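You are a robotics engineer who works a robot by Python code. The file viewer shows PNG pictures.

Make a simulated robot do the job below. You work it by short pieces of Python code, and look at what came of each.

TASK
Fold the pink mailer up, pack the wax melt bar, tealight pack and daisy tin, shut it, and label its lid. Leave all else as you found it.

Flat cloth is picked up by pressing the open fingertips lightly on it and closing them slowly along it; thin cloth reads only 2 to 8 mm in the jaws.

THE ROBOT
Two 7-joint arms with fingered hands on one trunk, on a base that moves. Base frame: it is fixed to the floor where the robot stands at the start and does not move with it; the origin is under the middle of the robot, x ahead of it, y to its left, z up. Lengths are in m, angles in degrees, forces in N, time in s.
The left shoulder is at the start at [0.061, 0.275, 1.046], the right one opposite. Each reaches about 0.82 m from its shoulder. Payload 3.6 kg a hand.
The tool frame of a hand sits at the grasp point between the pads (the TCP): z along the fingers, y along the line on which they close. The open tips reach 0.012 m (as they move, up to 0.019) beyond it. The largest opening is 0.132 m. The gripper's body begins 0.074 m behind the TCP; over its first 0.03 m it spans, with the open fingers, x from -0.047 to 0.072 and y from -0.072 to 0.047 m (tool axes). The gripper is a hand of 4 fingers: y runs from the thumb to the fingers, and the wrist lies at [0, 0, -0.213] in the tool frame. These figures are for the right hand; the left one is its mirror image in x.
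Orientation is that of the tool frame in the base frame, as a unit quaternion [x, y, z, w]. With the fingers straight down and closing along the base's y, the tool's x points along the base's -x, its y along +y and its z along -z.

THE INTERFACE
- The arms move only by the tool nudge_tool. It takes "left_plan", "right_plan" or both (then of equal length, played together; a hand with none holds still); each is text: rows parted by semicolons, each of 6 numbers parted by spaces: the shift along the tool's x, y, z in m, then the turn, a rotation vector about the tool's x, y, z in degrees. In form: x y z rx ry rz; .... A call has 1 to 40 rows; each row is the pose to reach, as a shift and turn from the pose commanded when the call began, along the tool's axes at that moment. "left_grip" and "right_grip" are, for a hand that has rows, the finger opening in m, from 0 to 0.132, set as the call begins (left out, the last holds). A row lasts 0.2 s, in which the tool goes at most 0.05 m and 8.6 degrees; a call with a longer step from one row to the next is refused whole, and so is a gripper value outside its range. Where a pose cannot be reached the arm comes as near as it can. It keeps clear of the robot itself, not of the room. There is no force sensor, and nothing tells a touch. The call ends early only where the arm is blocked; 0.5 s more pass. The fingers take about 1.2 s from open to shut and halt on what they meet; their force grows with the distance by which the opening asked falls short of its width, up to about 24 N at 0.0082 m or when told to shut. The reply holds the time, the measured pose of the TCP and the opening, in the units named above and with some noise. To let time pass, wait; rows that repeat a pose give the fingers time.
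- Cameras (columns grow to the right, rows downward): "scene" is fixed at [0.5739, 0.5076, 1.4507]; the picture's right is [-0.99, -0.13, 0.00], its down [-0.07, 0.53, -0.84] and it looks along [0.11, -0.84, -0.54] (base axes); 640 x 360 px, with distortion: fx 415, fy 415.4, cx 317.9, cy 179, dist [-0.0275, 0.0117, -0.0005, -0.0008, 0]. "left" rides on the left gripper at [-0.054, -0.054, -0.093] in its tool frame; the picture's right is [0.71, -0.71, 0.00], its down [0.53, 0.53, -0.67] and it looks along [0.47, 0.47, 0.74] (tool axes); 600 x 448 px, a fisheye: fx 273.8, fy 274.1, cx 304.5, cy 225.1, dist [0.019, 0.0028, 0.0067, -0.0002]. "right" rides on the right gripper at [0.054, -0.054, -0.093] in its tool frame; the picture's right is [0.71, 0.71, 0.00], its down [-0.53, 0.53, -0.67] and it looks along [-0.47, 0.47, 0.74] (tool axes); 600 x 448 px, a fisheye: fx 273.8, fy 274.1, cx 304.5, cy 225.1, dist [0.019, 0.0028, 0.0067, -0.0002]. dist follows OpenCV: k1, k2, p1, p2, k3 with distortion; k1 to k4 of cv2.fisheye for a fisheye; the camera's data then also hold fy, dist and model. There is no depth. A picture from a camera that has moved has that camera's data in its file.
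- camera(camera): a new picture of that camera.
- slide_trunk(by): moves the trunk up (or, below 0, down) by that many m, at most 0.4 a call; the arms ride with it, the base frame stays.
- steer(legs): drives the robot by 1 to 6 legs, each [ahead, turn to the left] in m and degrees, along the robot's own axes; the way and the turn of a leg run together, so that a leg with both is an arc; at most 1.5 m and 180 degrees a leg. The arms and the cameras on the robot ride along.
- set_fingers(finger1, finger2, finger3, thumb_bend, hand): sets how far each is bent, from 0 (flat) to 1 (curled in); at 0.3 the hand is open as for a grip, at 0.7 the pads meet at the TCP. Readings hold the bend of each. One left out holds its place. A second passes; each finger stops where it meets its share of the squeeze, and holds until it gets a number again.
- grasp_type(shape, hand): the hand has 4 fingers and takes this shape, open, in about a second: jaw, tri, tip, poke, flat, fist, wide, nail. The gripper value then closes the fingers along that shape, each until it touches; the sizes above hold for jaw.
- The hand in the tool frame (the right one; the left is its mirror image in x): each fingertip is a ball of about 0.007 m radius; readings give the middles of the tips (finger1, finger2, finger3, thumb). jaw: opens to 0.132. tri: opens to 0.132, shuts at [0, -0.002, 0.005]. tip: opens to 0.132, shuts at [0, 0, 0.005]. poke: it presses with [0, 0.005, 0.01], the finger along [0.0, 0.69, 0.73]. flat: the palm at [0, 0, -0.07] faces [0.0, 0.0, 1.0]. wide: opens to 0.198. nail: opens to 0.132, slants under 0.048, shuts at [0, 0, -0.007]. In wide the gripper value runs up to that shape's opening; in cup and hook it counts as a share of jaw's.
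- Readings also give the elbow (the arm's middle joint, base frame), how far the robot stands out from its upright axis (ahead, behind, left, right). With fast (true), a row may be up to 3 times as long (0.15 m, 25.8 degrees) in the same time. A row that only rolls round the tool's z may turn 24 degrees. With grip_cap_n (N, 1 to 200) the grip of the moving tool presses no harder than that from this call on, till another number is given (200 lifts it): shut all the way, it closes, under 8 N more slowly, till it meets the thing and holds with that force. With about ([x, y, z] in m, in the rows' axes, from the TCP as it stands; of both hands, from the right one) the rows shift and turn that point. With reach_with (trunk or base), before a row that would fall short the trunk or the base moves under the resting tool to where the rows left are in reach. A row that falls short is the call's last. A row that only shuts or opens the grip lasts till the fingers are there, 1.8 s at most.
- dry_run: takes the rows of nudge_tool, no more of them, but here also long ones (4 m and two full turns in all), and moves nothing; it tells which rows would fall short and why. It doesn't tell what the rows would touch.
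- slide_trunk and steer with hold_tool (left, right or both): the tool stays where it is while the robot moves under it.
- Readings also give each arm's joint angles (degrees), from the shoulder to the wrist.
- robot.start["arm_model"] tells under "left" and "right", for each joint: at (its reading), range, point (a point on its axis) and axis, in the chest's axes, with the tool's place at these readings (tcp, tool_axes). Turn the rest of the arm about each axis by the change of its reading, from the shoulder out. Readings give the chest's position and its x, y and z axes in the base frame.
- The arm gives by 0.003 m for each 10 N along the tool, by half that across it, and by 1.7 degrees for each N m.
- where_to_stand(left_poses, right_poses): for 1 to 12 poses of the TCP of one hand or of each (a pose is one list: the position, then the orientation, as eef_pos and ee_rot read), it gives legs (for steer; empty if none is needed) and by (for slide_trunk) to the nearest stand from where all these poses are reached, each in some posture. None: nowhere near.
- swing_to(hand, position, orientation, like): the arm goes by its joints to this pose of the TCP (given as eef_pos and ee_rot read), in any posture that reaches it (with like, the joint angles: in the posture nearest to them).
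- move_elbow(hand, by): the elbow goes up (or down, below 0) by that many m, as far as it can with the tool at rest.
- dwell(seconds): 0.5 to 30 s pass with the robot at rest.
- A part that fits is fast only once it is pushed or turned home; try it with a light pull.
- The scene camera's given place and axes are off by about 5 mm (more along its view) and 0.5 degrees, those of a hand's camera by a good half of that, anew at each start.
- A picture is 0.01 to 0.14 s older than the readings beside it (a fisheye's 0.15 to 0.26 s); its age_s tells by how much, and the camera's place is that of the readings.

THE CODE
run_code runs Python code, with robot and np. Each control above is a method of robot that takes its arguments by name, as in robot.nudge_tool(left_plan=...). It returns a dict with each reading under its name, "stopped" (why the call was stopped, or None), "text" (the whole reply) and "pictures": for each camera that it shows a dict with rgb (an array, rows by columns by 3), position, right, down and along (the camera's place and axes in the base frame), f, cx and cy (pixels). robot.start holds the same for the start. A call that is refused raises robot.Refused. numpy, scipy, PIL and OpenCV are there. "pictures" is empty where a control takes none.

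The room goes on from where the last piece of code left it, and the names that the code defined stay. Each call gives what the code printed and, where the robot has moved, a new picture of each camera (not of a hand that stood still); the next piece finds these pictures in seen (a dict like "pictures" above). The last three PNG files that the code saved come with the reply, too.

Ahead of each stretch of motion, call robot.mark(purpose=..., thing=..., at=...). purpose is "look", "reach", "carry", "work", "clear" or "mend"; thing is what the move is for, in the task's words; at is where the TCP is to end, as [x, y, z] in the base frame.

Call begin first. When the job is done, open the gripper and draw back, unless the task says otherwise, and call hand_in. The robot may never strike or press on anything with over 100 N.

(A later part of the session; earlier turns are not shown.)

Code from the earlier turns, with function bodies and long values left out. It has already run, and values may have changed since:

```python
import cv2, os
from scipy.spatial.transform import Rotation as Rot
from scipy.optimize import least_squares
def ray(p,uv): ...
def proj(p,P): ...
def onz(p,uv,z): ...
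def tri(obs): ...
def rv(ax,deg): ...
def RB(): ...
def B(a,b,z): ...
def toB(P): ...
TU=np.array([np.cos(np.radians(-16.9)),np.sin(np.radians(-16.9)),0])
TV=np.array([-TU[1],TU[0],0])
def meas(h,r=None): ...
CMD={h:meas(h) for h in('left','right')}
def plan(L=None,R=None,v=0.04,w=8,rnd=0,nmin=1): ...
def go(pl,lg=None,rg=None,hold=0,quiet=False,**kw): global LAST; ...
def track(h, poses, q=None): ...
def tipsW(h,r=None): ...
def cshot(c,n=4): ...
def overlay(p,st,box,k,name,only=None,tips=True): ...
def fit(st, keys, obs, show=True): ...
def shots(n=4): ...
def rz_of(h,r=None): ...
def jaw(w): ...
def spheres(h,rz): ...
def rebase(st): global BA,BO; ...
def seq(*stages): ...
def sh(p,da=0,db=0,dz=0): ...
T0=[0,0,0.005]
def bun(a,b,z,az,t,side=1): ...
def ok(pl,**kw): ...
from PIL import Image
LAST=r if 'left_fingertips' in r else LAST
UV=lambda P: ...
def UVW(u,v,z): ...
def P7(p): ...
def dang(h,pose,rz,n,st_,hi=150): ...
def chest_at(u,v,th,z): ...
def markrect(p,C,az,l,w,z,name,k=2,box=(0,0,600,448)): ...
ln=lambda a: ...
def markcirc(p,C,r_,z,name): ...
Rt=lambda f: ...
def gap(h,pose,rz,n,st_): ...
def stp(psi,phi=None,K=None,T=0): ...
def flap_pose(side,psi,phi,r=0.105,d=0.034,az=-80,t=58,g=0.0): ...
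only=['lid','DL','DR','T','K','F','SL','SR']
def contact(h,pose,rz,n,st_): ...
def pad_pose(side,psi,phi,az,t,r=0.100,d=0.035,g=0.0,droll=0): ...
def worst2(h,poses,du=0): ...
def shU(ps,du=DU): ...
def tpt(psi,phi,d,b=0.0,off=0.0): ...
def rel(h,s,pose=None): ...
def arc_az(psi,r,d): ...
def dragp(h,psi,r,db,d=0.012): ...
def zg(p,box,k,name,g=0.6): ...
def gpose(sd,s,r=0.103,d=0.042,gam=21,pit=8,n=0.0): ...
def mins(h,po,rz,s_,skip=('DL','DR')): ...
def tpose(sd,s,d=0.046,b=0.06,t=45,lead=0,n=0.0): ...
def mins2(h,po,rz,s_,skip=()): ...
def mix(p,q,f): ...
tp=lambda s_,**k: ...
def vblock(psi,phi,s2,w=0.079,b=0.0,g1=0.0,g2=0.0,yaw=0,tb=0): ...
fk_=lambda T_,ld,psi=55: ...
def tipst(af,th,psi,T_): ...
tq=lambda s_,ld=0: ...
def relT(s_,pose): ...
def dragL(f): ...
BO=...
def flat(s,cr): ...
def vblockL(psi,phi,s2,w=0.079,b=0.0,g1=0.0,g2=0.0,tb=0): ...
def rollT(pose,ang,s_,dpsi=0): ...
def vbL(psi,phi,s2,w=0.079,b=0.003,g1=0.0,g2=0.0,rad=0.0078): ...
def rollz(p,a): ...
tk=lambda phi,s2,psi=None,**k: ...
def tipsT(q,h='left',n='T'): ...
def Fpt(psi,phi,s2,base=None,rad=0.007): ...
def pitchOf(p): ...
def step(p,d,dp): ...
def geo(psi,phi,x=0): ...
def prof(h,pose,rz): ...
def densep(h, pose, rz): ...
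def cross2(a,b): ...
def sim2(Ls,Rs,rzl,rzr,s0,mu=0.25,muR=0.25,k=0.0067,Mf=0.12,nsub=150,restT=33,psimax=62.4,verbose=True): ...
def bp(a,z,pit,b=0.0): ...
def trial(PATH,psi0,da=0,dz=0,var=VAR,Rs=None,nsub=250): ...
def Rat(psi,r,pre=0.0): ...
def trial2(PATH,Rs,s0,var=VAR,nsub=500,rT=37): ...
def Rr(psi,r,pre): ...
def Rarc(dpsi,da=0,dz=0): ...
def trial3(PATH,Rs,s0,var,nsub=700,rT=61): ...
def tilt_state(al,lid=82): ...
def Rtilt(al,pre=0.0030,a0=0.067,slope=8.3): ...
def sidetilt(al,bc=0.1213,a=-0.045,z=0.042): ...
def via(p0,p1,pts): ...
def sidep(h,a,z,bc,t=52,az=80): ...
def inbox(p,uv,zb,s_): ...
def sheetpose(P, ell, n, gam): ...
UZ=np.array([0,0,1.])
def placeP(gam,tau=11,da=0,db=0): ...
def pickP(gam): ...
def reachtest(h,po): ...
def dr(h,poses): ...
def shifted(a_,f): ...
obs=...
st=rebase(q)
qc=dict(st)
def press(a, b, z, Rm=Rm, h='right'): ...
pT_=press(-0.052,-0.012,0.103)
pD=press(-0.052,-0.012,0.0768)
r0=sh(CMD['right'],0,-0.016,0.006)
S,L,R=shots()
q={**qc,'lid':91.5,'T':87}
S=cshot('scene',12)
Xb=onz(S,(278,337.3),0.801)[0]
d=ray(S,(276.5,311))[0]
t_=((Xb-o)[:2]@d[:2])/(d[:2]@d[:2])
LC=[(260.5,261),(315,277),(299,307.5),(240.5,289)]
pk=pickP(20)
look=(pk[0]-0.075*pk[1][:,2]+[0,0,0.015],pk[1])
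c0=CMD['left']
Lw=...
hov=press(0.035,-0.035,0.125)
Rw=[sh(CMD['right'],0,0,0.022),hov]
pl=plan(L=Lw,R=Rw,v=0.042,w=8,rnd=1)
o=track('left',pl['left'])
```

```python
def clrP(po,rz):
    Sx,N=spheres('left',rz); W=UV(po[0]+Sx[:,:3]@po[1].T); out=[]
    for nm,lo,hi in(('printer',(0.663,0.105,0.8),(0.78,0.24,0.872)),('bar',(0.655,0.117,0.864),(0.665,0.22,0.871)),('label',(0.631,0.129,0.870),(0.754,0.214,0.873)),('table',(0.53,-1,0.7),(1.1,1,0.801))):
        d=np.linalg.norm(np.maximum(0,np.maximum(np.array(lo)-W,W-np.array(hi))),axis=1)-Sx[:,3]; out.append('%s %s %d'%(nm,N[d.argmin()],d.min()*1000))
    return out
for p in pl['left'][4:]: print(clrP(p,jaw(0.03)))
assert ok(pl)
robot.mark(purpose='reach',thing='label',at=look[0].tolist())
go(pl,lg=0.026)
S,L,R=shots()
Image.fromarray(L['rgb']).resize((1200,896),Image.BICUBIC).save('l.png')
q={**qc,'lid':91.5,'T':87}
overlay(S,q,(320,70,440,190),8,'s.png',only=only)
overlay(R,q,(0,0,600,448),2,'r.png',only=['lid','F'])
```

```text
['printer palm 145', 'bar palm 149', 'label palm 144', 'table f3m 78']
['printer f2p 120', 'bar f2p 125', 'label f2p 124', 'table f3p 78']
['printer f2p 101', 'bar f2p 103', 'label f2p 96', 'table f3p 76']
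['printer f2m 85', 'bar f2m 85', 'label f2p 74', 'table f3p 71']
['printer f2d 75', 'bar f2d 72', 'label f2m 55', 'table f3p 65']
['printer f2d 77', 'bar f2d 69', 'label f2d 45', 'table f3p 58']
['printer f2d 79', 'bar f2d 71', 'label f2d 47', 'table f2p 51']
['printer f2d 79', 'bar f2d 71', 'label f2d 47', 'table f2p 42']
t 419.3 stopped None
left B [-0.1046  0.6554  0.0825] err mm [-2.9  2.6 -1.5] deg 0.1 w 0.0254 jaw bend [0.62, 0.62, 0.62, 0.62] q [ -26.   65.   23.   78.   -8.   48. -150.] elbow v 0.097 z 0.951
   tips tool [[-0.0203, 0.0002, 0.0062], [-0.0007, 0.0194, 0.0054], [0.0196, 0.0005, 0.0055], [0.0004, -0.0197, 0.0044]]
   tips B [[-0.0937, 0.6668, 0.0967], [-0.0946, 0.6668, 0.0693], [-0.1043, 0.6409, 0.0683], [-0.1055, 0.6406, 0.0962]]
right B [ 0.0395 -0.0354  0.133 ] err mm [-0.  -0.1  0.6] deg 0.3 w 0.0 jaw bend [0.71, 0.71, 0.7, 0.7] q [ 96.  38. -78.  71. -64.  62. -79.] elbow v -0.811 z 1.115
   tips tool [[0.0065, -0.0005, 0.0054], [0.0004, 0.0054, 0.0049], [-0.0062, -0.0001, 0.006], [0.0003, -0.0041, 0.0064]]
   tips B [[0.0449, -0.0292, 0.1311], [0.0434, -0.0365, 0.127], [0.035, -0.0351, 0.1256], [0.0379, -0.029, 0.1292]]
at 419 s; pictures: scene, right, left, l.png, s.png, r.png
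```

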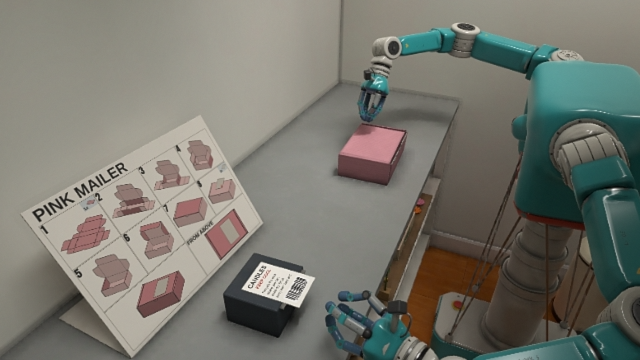

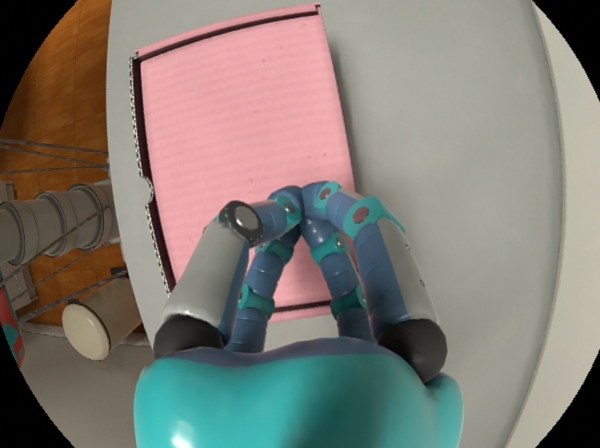

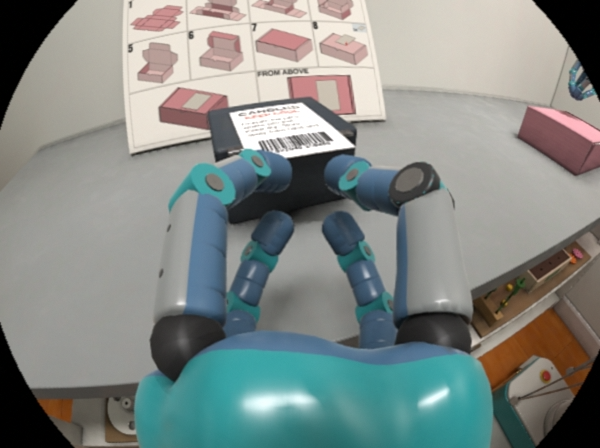

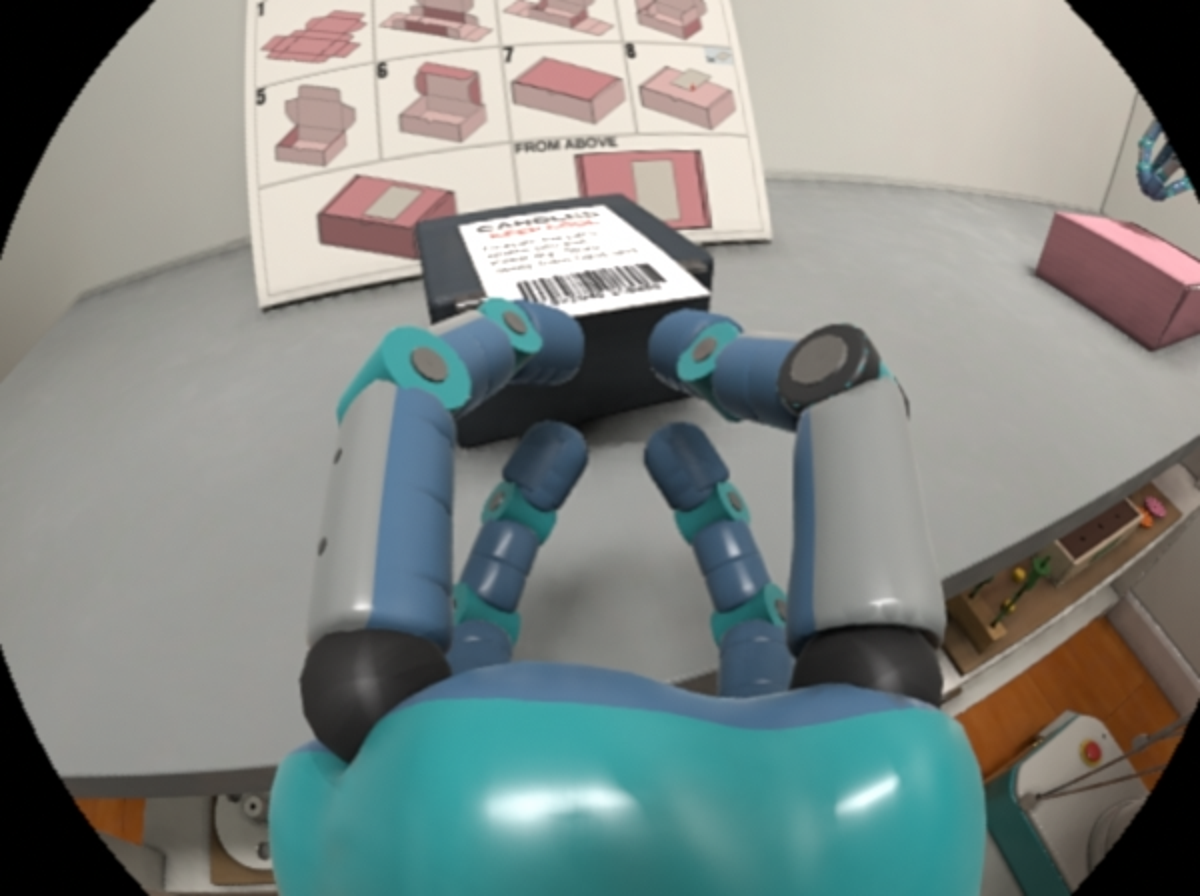

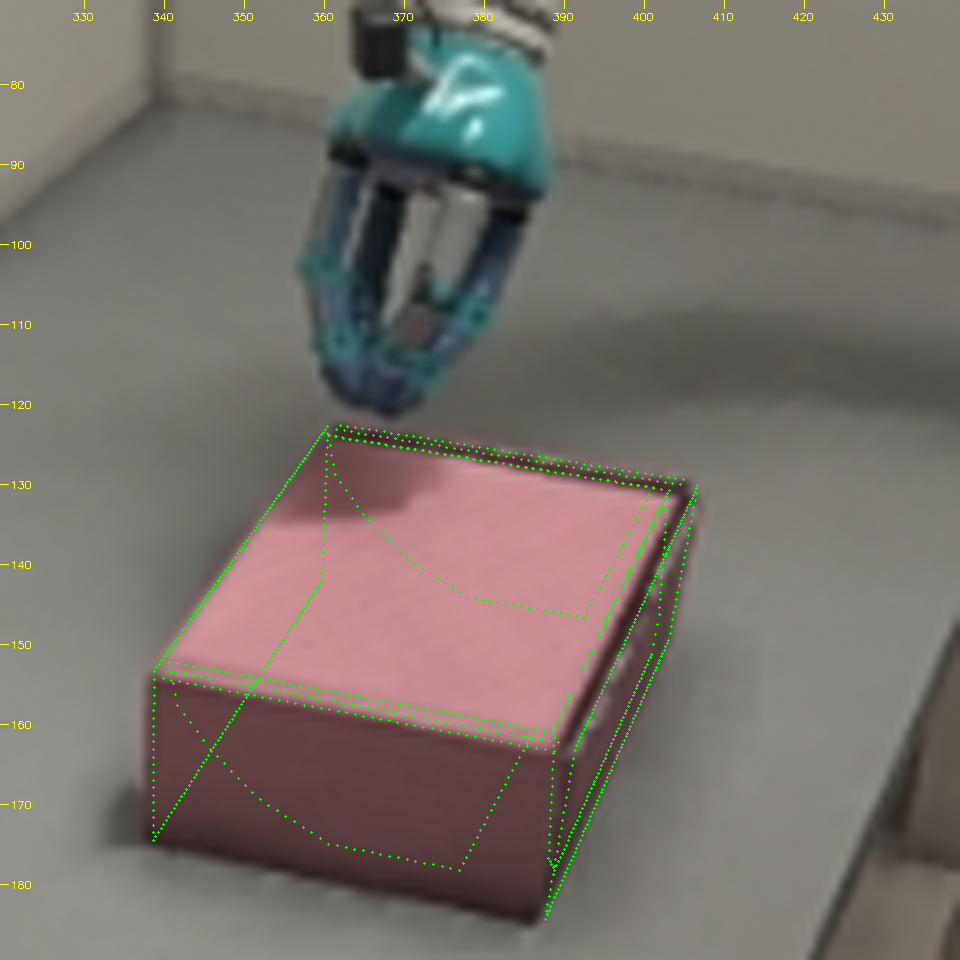

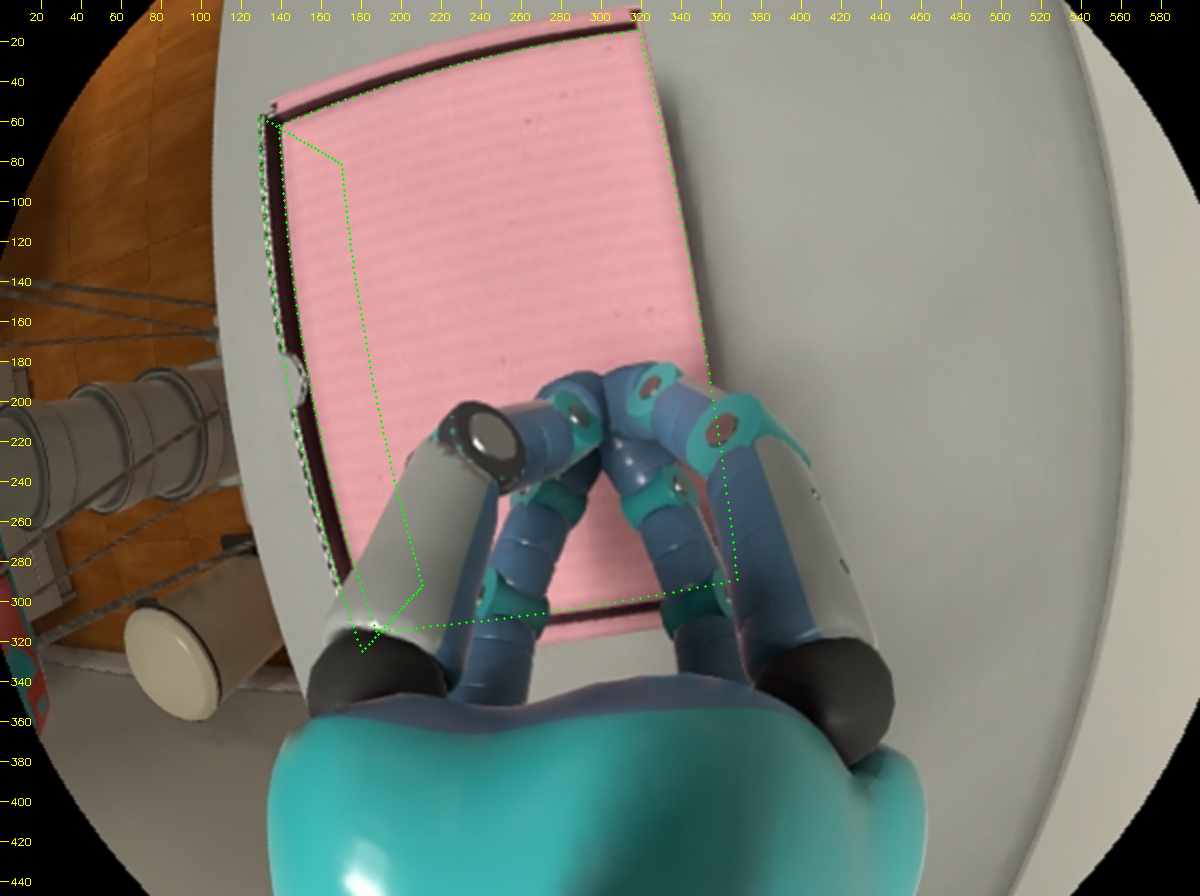

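```python
Llook=L; Slook=cshot('scene',12); Rlook=R
zg(L,(200,65,370,185),7,'l.png',g=0.7); zg(Slook,(225,250,325,320),11,'s.png',g=0.7)
```

```text
at 419 s; pictures: l.png, s.png
```

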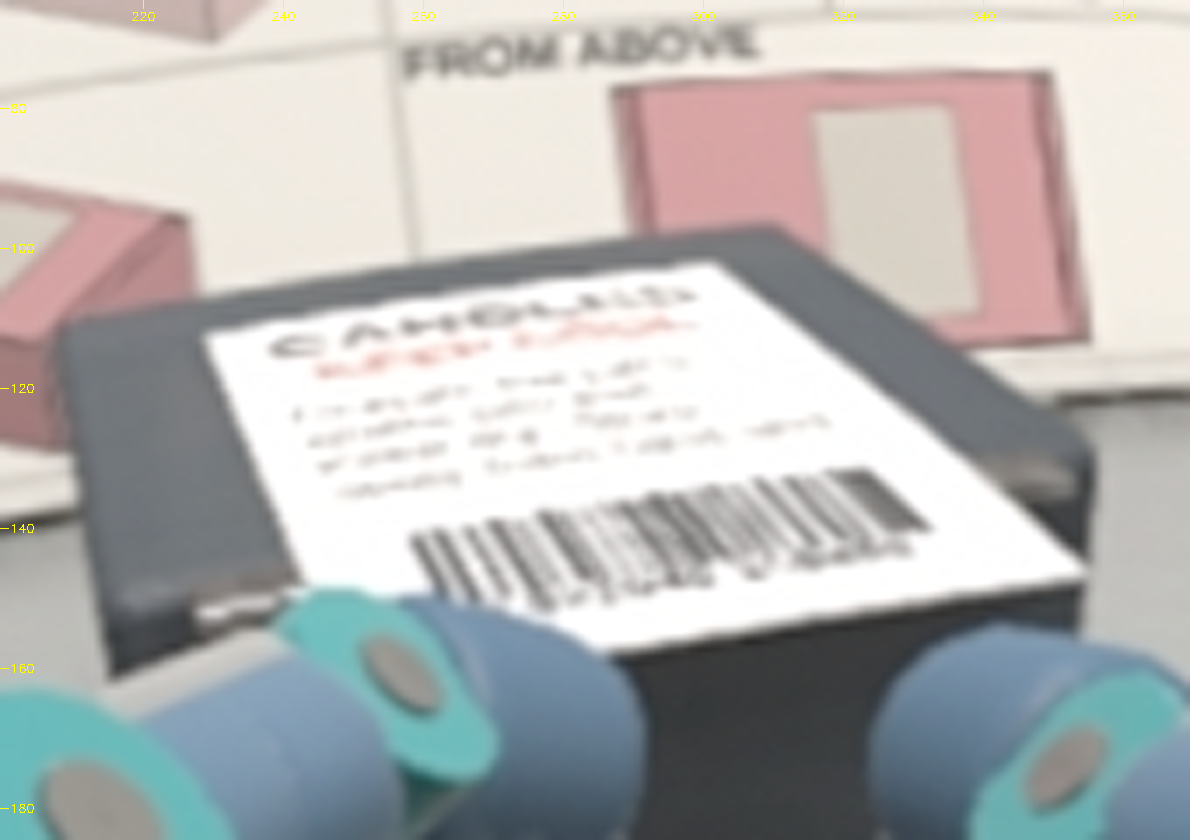

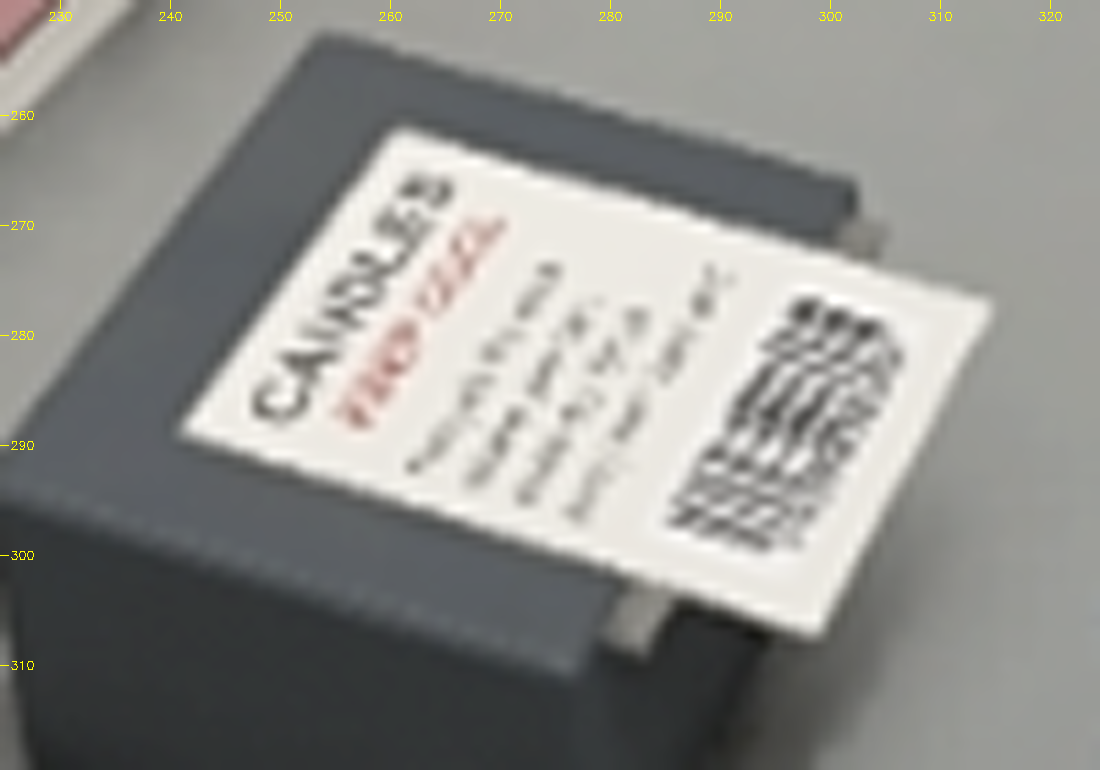

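```python
cs={'far right':((301.8,102.2),(260.6,261)),'far left':((228.7,112.3),(240.6,289)),'near right':((355,146.3),(315,277))}
for k,(l_,s__) in cs.items():
    X,e=tri([(Llook,l_),(Slook,s__)]); print(k,UV(X),np.round(e,4))
X,e=tri([(Llook,(353,131.5)),(Slook,(305.3,270.2))]); print('bar right',UV(X),np.round(e,4))
# label as a flat rectangle
def lab(x):
    u,v,z,az,l,w=x; d=np.array([np.cos(az),np.sin(az)]); n=np.array([-d[1],d[0]])
    return {k:UVW(*(np.array([u,v])+sa*l/2*d+sb*w/2*n),z) for k,(sa,sb) in {'far right':(1,-1),'far left':(1,1),'near right':(-1,-1),'near left':(-1,1)}.items()}
def f(x,useS=True):
    C=lab(x); o=[proj(Llook,C[k])[0]-v[0] for k,v in cs.items()]
    for a_,b_,uv in(('near left','near right',(268,158.2)),('near left','far left',(242.3,147))):
        nn=np.cross(C[a_]-Llook['position'],C[b_]-Llook['position']); nn/=np.linalg.norm(nn); o.append([274*(ray(Llook,uv)[0]@nn)])
    if useS: o+=[proj(Slook,C[k])[0]-v[1] for k,v in cs.items()]+[proj(Slook,C['near left'])[0]-(299.2,307.6)]
    return np.concatenate(o)
r_=least_squares(f,[0.69,0.17,0.872,0.04,0.117,0.078]); LAB=r_.x; print(LAB.round(4),np.degrees(LAB[3]),r_.fun.round(1))
# poster: homography of the box drawn from above
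def und(p,uv): d=ray(p,np.array(uv,float)); return np.stack([d@p['right']/(d@p['along']),d@p['down']/(d@p['along'])],1)
Hs=cv2.getPerspectiveTransform(und(Slook,[(204.3,234.5),(233.5,208.5),(247.7,231.8),(220.2,259.7)]).astype('f4'),np.array([(0.117,0.0755),(-0.117,0.0755),(-0.117,-0.0755),(0.117,-0.0755)],'f4'))
print('poster, scene (b,a)',cv2.perspectiveTransform(und(Slook,[(219.3,225.6),(228.2,217.8),(239.3,235.7),(231,244)])[None].astype('f4'),Hs).round(4))
P_=und(Llook,[(287,77),(349.7,74.8),(355,113.3)]); print('poster, hand: label edges along the top',[(np.linalg.norm(x-P_[0])/np.linalg.norm(P_[1]-P_[0])).round(3) for x in und(Llook,[(315,76),(334.7,75.2)])])
```

```text
far right [[0.7501 0.1405 0.875 ]] [0.001 0.001]
far left [[0.7464 0.2179 0.8747]] [0.0004 0.0004]
near right [[0.634  0.1358 0.875 ]] [0.0011 0.0011]
bar right [[0.6586 0.1262 0.8752]] [0.0003 0.0003]
[0.6897 0.1774 0.8752 0.0424 0.1154 0.0765] 2.428976510175925 [ 0.1 -0.4  0.2 -0.6  0.4 -0.8 -0.9  0.1 -0.   1.   0.2  0.2 -0.3  0.8
 -0.8  0.1]
poster, scene (b,a) [[[ 0.0163  0.0579]
  [-0.0559  0.0569]
  [-0.0565 -0.0572]
  [ 0.0149 -0.0573]]]
poster, hand: label edges along the top [np.float64(0.442), np.float64(0.757)]
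at 419 s; pictures: none, as the robot has not moved
```

```python
ELL=rv([0,0,1],np.degrees(LAB[3]))@TU; LCW=UVW(*LAB[:3]); GD=0.0095
pk=sheetpose(LCW-(0.0575-GD)*ELL+[0,0,0.0003],ELL,UZ,20)
pre=(pk[0]-0.032*pk[1][:,2],pk[1])
pl=seq(dict(L=[pre],v=0.022),dict(L=[pk],v=0.011)); assert ok(pl); print(len(pl['left']),clrP(pk,rz_of('left')))
robot.mark(purpose='reach',thing='label',at=pk[0].tolist())
go(pl); print(UV(tipsW('left')) if False else UV(meas('left')[0]+np.array(LAST['left_fingertips'])@meas('left')[1].T))
S,L,R=shots()
zg(L,(150,60,470,300),4,'l.png',g=0.7); zg(S,(250,250,380,345),9,'s.png',g=0.7)
```

```text
5 ['printer f2d 9', 'bar f2d 1', 'label f2d 0', 'table palm 27']
t 420.8 stopped None
left B [-0.0332  0.6337  0.0741] err mm [-0.7  0.7 -0.4] deg 0.1 w 0.0254 jaw bend [0.62, 0.62, 0.62, 0.62] q [ -11.   66.   12.   73.   -9.   42. -150.] elbow v 0.103 z 0.937
   tips tool [[-0.0203, 0.0002, 0.0062], [-0.0007, 0.0194, 0.0054], [0.0196, 0.0005, 0.0055], [0.0004, -0.0197, 0.0044]]
   tips B [[-0.0222, 0.6451, 0.0883], [-0.0232, 0.6451, 0.0609], [-0.0328, 0.6191, 0.0599], [-0.034, 0.6188, 0.0877]]
[[0.6465 0.1894 0.8893]
 [0.6456 0.1894 0.8619]
 [0.6373 0.163  0.8609]
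 [0.6361 0.1626 0.8887]]
at 421 s; pictures: scene, left, l.png, s.png
```

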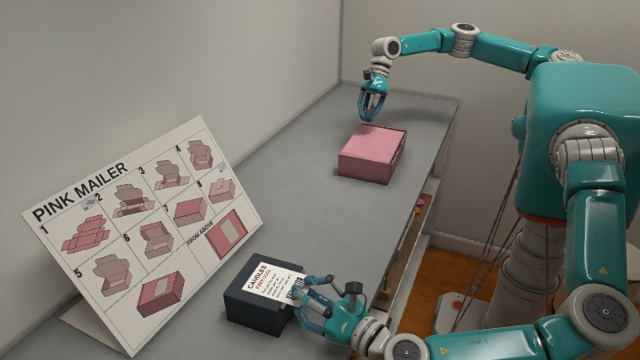

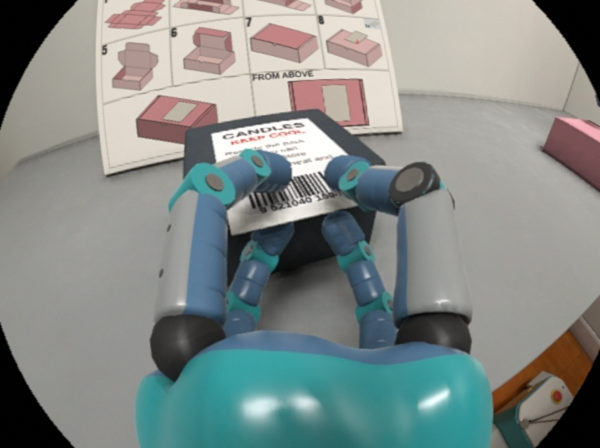

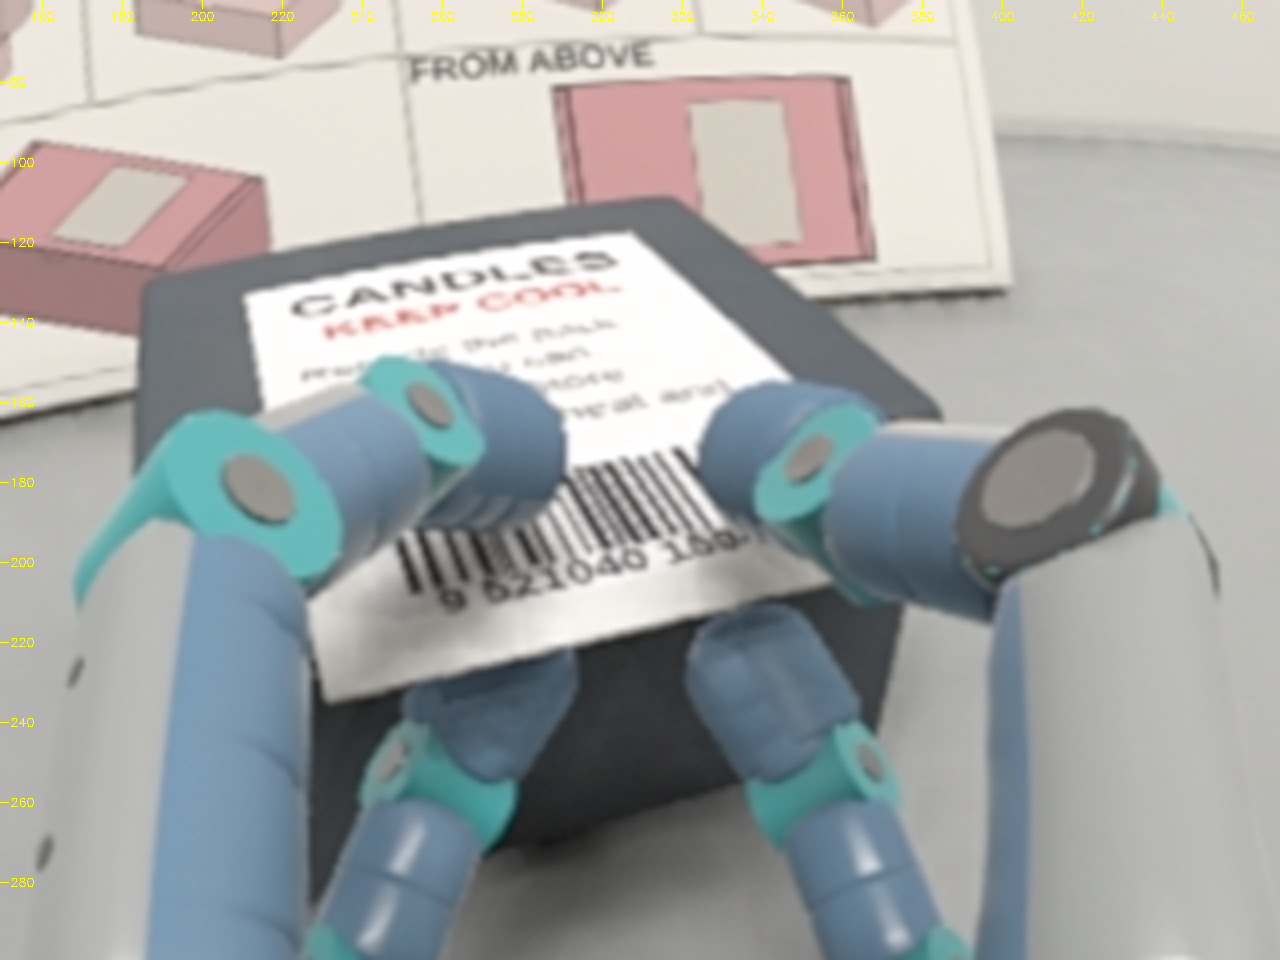

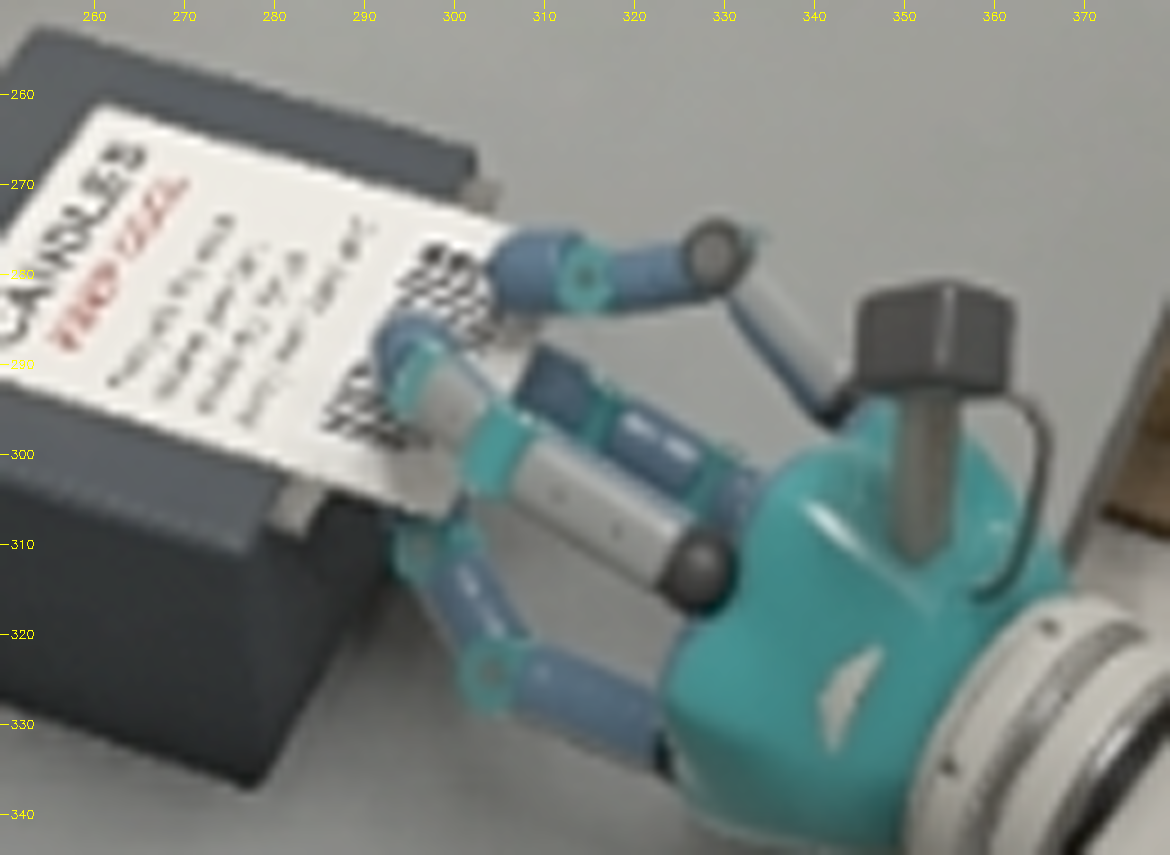

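```python
Lnear=L
def f2(x):
    C=lab(x); o=[f(x)*0.7]
    o+=[proj(Lnear,C[k])[0]-uv for k,uv in(('near left',(231.5,234.5)),('far left',(210.5,133.5)),('far right',(307.5,117.5)))]
    for a_,b_,uv in(('near left','near right',(300,218)),('near left','near right',(355,206)),('near right','far right',(345,153))):
        nn=np.cross(C[a_]-Lnear['position'],C[b_]-Lnear['position']); nn/=np.linalg.norm(nn); o.append([274*(ray(Lnear,uv)[0]@nn)])
    return np.concatenate(o)
r_=least_squares(f2,LAB); LAB=r_.x; print(LAB.round(4),np.degrees(LAB[3]),r_.fun[-9:].round(1))
ELL=rv([0,0,1],np.degrees(LAB[3]))@TU; LCW=UVW(*LAB[:3]); m=meas('left'); G=m[0]+m[1]@T0; print('grip rel. label centre',((G-LCW)@ELL).round(4),((G-LCW)@np.cross(UZ,ELL)).round(4),(G-LCW)[2].round(4))
```

```text
[0.6889 0.1775 0.8742 0.0493 0.1146 0.0756] 2.8231164306771324 [-0.4  0.2  0.5 -0.6 -0.5 -0.2 -0.1  0.9 -1.1]
grip rel. label centre -0.048 0.0009 0.0009
at 421 s; pictures: none, as the robot has not moved
```

```python
p0=(CMD['left'][0]+[0,0,-0.0005],CMD['left'][1])
robot.mark(purpose='reach',thing='label',at=p0[0].tolist())
go({'left':[p0]},lg=0.0,hold=2)
if LAST['left_gripper_width']>0.004: go({'left':[p0]},hold=2)
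Lgrip=cshot('left',3)
p1=(p0[0]-0.008*ELL+[0,0,0.009],p0[1])
pl=plan(L=[p1],v=0.004); assert ok(pl)
robot.mark(purpose='carry',thing='label',at=p1[0].tolist())
go(pl)
S,L,R=shots()
zg(Lgrip,(150,60,470,300),3,'a.png',g=0.7); zg(L,(150,60,470,300),4,'l.png',g=0.7); zg(S,(220,240,380,345),7,'s.png',g=0.7)
```

```text
t 422.5 stopped None
left B [-0.0306  0.6325  0.0734] err mm [ 1.8 -0.4 -0.6] deg 0.2 w 0.0018 jaw bend [0.7, 0.71, 0.71, 0.68] q [ -11.   66.   12.   73.   -9.   42. -150.] elbow v 0.102 z 0.935
   tips tool [[-0.0057, 0.0002, 0.0052], [-0.0001, 0.0056, 0.005], [0.0057, 0.0002, 0.0056], [-0.0005, -0.0063, 0.0045]]
   tips B [[-0.0243, 0.6346, 0.0773], [-0.0245, 0.6346, 0.0695], [-0.0267, 0.627, 0.0692], [-0.0278, 0.6271, 0.0782]]
t 423.6 stopped None
left B [-0.0406  0.632   0.0818] err mm [-0.1 -1.  -1.2] deg 0.1 w 0.0018 jaw bend [0.7, 0.71, 0.71, 0.69] q [ -14.   67.   14.   76.   -9.   42. -149.] elbow v 0.106 z 0.941
   tips tool [[-0.0057, 0.0002, 0.0052], [-0.0001, 0.0056, 0.005], [0.0057, 0.0002, 0.0056], [-0.0005, -0.0063, 0.0045]]
   tips B [[-0.0343, 0.6341, 0.0857], [-0.0345, 0.6341, 0.0779], [-0.0367, 0.6264, 0.0776], [-0.0378, 0.6266, 0.0866]]
at 424 s; pictures: scene, left, a.png, l.png, s.png
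```

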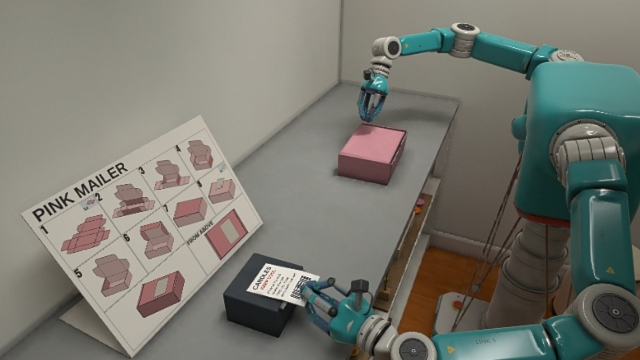

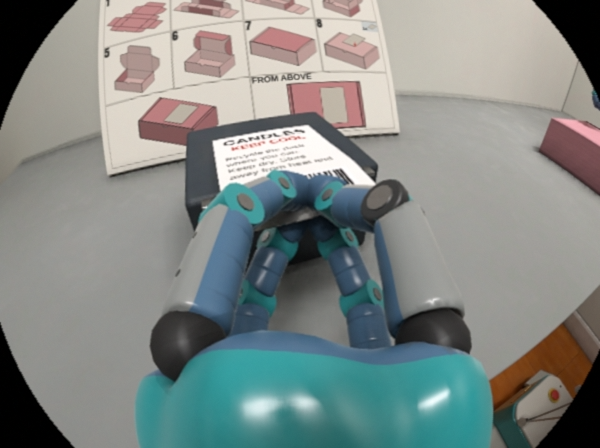

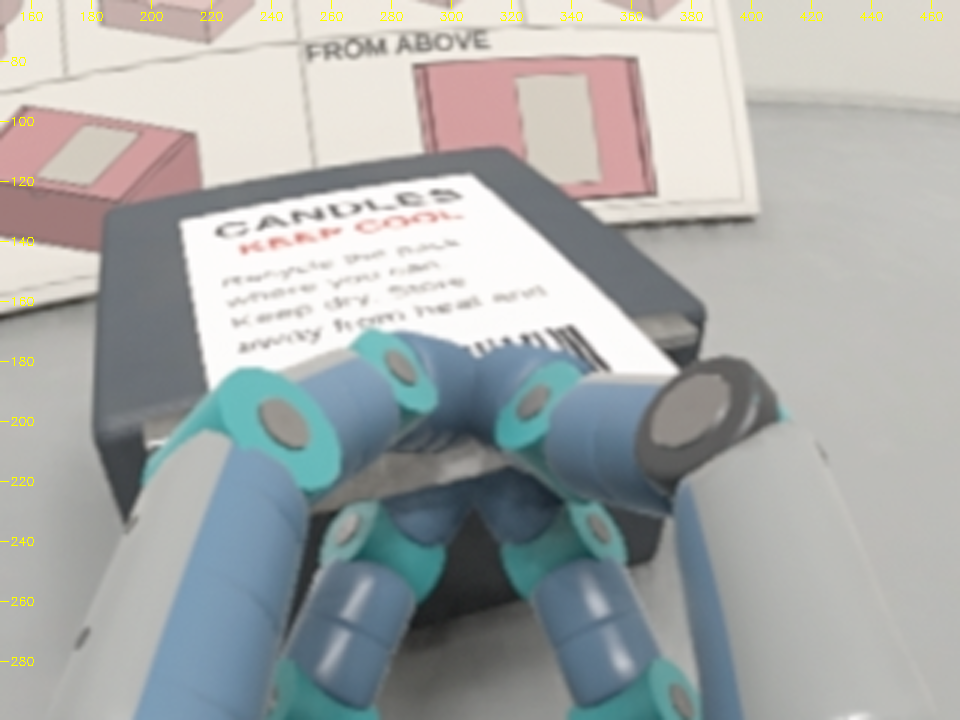

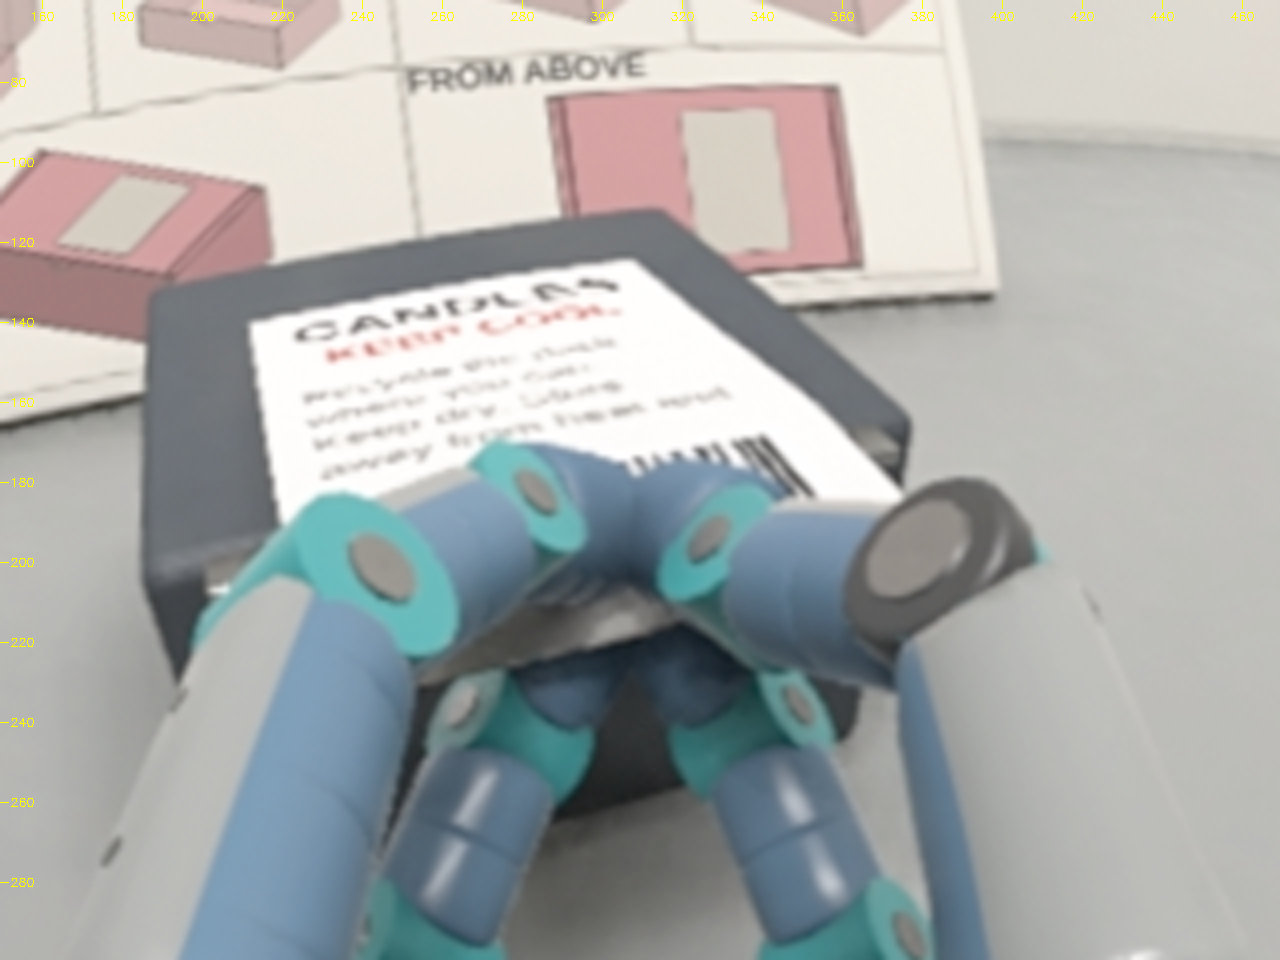

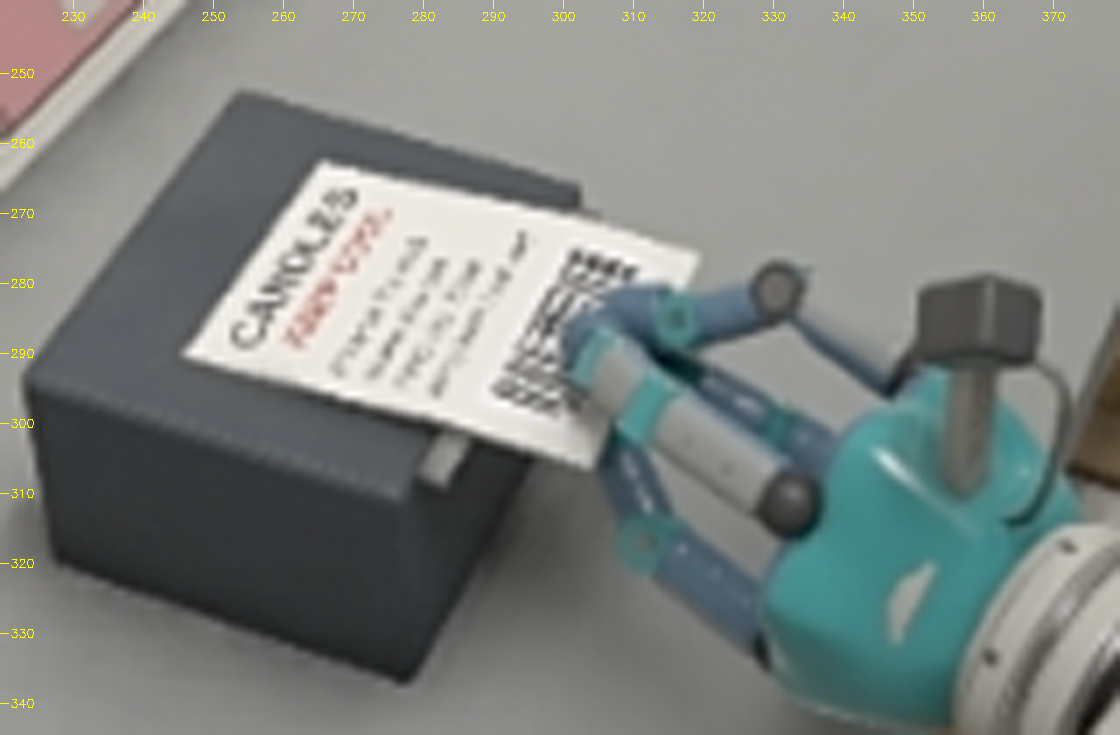

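```python
c0=CMD['left']; p1=(c0[0]+[0,0,0.03]-0.002*ELL,c0[1]); p2=(c0[0]+[0,0,0.062]-0.018*TV,c0[1])
pl=plan(L=[p1,p2],v=0.016,rnd=1); assert ok(pl)
robot.mark(purpose='carry',thing='label',at=p2[0].tolist())
go(pl)
S,L,R=shots()
zg(L,(150,80,470,320),4,'l.png',g=0.7); zg(S,(220,215,380,335),7,'s.png',g=0.7)
```

```text
t 425.1 stopped None
left B [-0.0417  0.6145  0.1429] err mm [-0.3 -0.5 -2.1] deg 0.1 w 0.0017 jaw bend [0.7, 0.71, 0.71, 0.69] q [ -22.   73.   22.   86.   -5.   34. -145.] elbow v 0.112 z 0.982
   tips tool [[-0.0057, 0.0002, 0.0052], [-0.0001, 0.0056, 0.005], [0.0057, 0.0002, 0.0056], [-0.0005, -0.0063, 0.0045]]
   tips B [[-0.0354, 0.6166, 0.1468], [-0.0356, 0.6166, 0.139], [-0.0378, 0.6089, 0.1387], [-0.0389, 0.6091, 0.1477]]
at 425 s; pictures: scene, left, l.png, s.png
```

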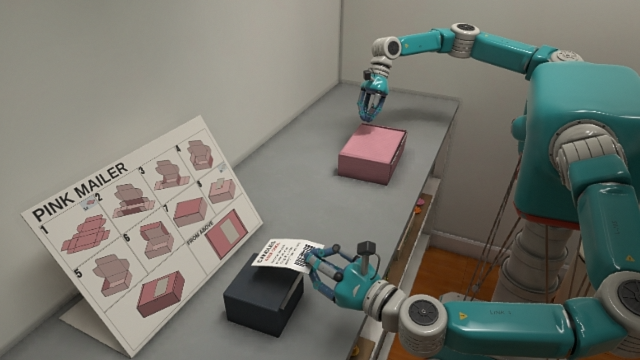

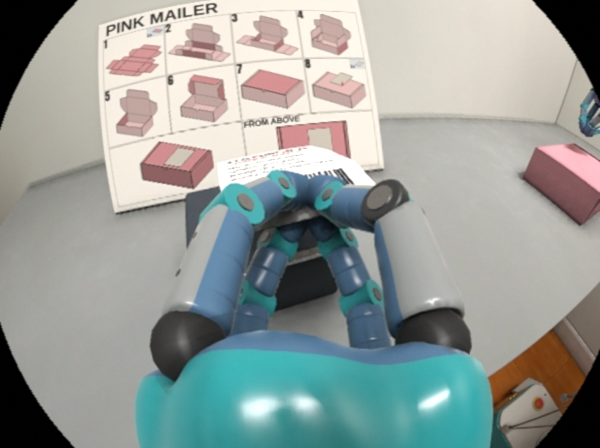

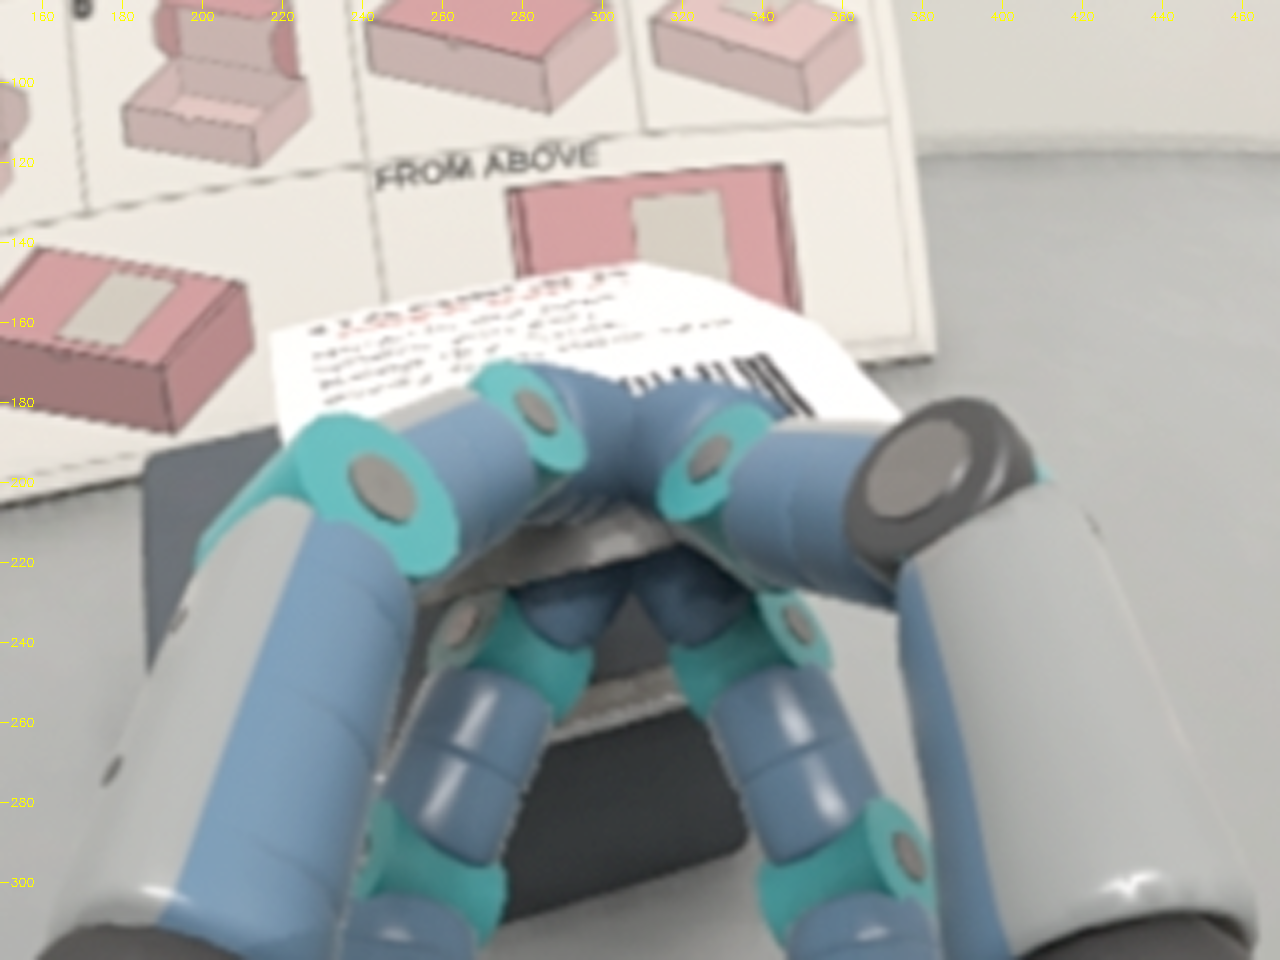

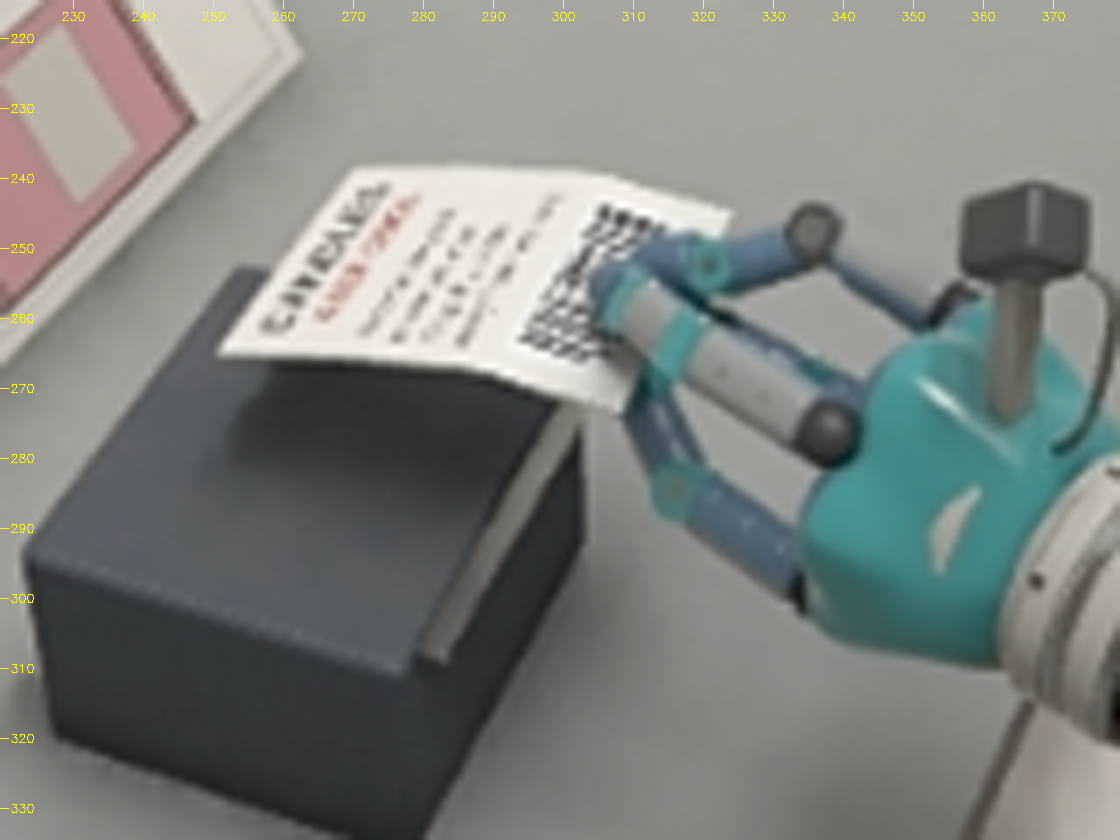

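```python
LN,LW=0.1146,0.076
def labpts(x,pose):
    # x: grip depth, side offset, height, yaw, pitch, roll, hinge 1, hinge 2 (degrees); label frame from the hand's pose
    P,Rm=pose; c=-(Rm[:,0]+Rm[:,1])/2**.5; ell=Rot.from_rotvec(np.radians(20+x[3])*c).apply(Rm[:,2]); side=np.cross(c,ell)
    Q=np.stack([ell,side,c],1)@rv([0,1,0],x[4])@rv([1,0,0],x[5]); p=P+Rm@T0+Q@np.array([-x[0],x[1],x[2]])/1000; out=[]
    for ang in(None,0,x[6],x[6]+x[7]):
        if ang is not None: p=p+Q@rv([0,1,0],ang)@np.array([LN/3,0,0])
        out.append((p+Q[:,1]*LW/2,p-Q[:,1]*LW/2))
    return np.array(out)   # [station 0..3][left,right]
def edge_res(p,A,B_,uv):
    nn=np.cross(A-p['position'],B_-p['position']); nn/=np.linalg.norm(nn); return [p['f']*(ray(p,uv)[0]@nn)]
mL=meas('left')
def f(x):
    C=labpts(x,mL); o=[proj(L,C[3,0])[0]-(217,162.3),proj(L,C[3,1])[0]-(310.5,145),proj(L,C[1,1])[0]-(354.5,160),edge_res(L,C[0,1],C[1,1],(374,181.5)),edge_res(L,C[0,0],C[0,1],(280,222.5)),edge_res(L,C[0,0],C[0,1],(318,214.5))]
    o+=[0.7*(proj(S,C[i,j]+x[8:11]/1000)[0]-uv) for i,j,uv in((3,1,(270.3,238.5)),(3,0,(250.5,265.3)),(1,1,(305.5,239.5)),(1,0,(288,267.5)),(0,1,(324.5,245)),(0,0,(308.5,274)))]
    return np.r_[np.concatenate(o),x[2]*1.0,x[8:11]*0.4,(x[7]-x[6]/3.5)*0.2]
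r_=least_squares(f,[10,0,0,0,0,0,15,5,0,0,0]); XL=r_.x; print(XL.round(1),r_.fun.round(1))
C=labpts(XL,mL); print(UV(C.reshape(-1,3)))
```

```text
[12.5  1.   0.2 -0.8 -0.1 -0.5 15.7  4.4  0.1 -0.9  1.6] [ 0.4 -0.5 -0.2  0.  -0.6  0.2 -0.6 -0.5  0.2  0.6  0.8  0.7  0.2 -0.2
  0.3 -0.4 -0.2 -0.1  0.1 -0.5 -0.4  0.2  0.1 -0.3  0.6 -0. ]
[[0.6197 0.1951 0.9437]
 [0.622  0.1191 0.9443]
 [0.6579 0.1962 0.9438]
 [0.6602 0.1203 0.9444]
 [0.6947 0.1972 0.9336]
 [0.6969 0.1213 0.9341]
 [0.7306 0.1982 0.9205]
 [0.7328 0.1223 0.9211]]
at 425 s; pictures: none, as the robot has not moved
```

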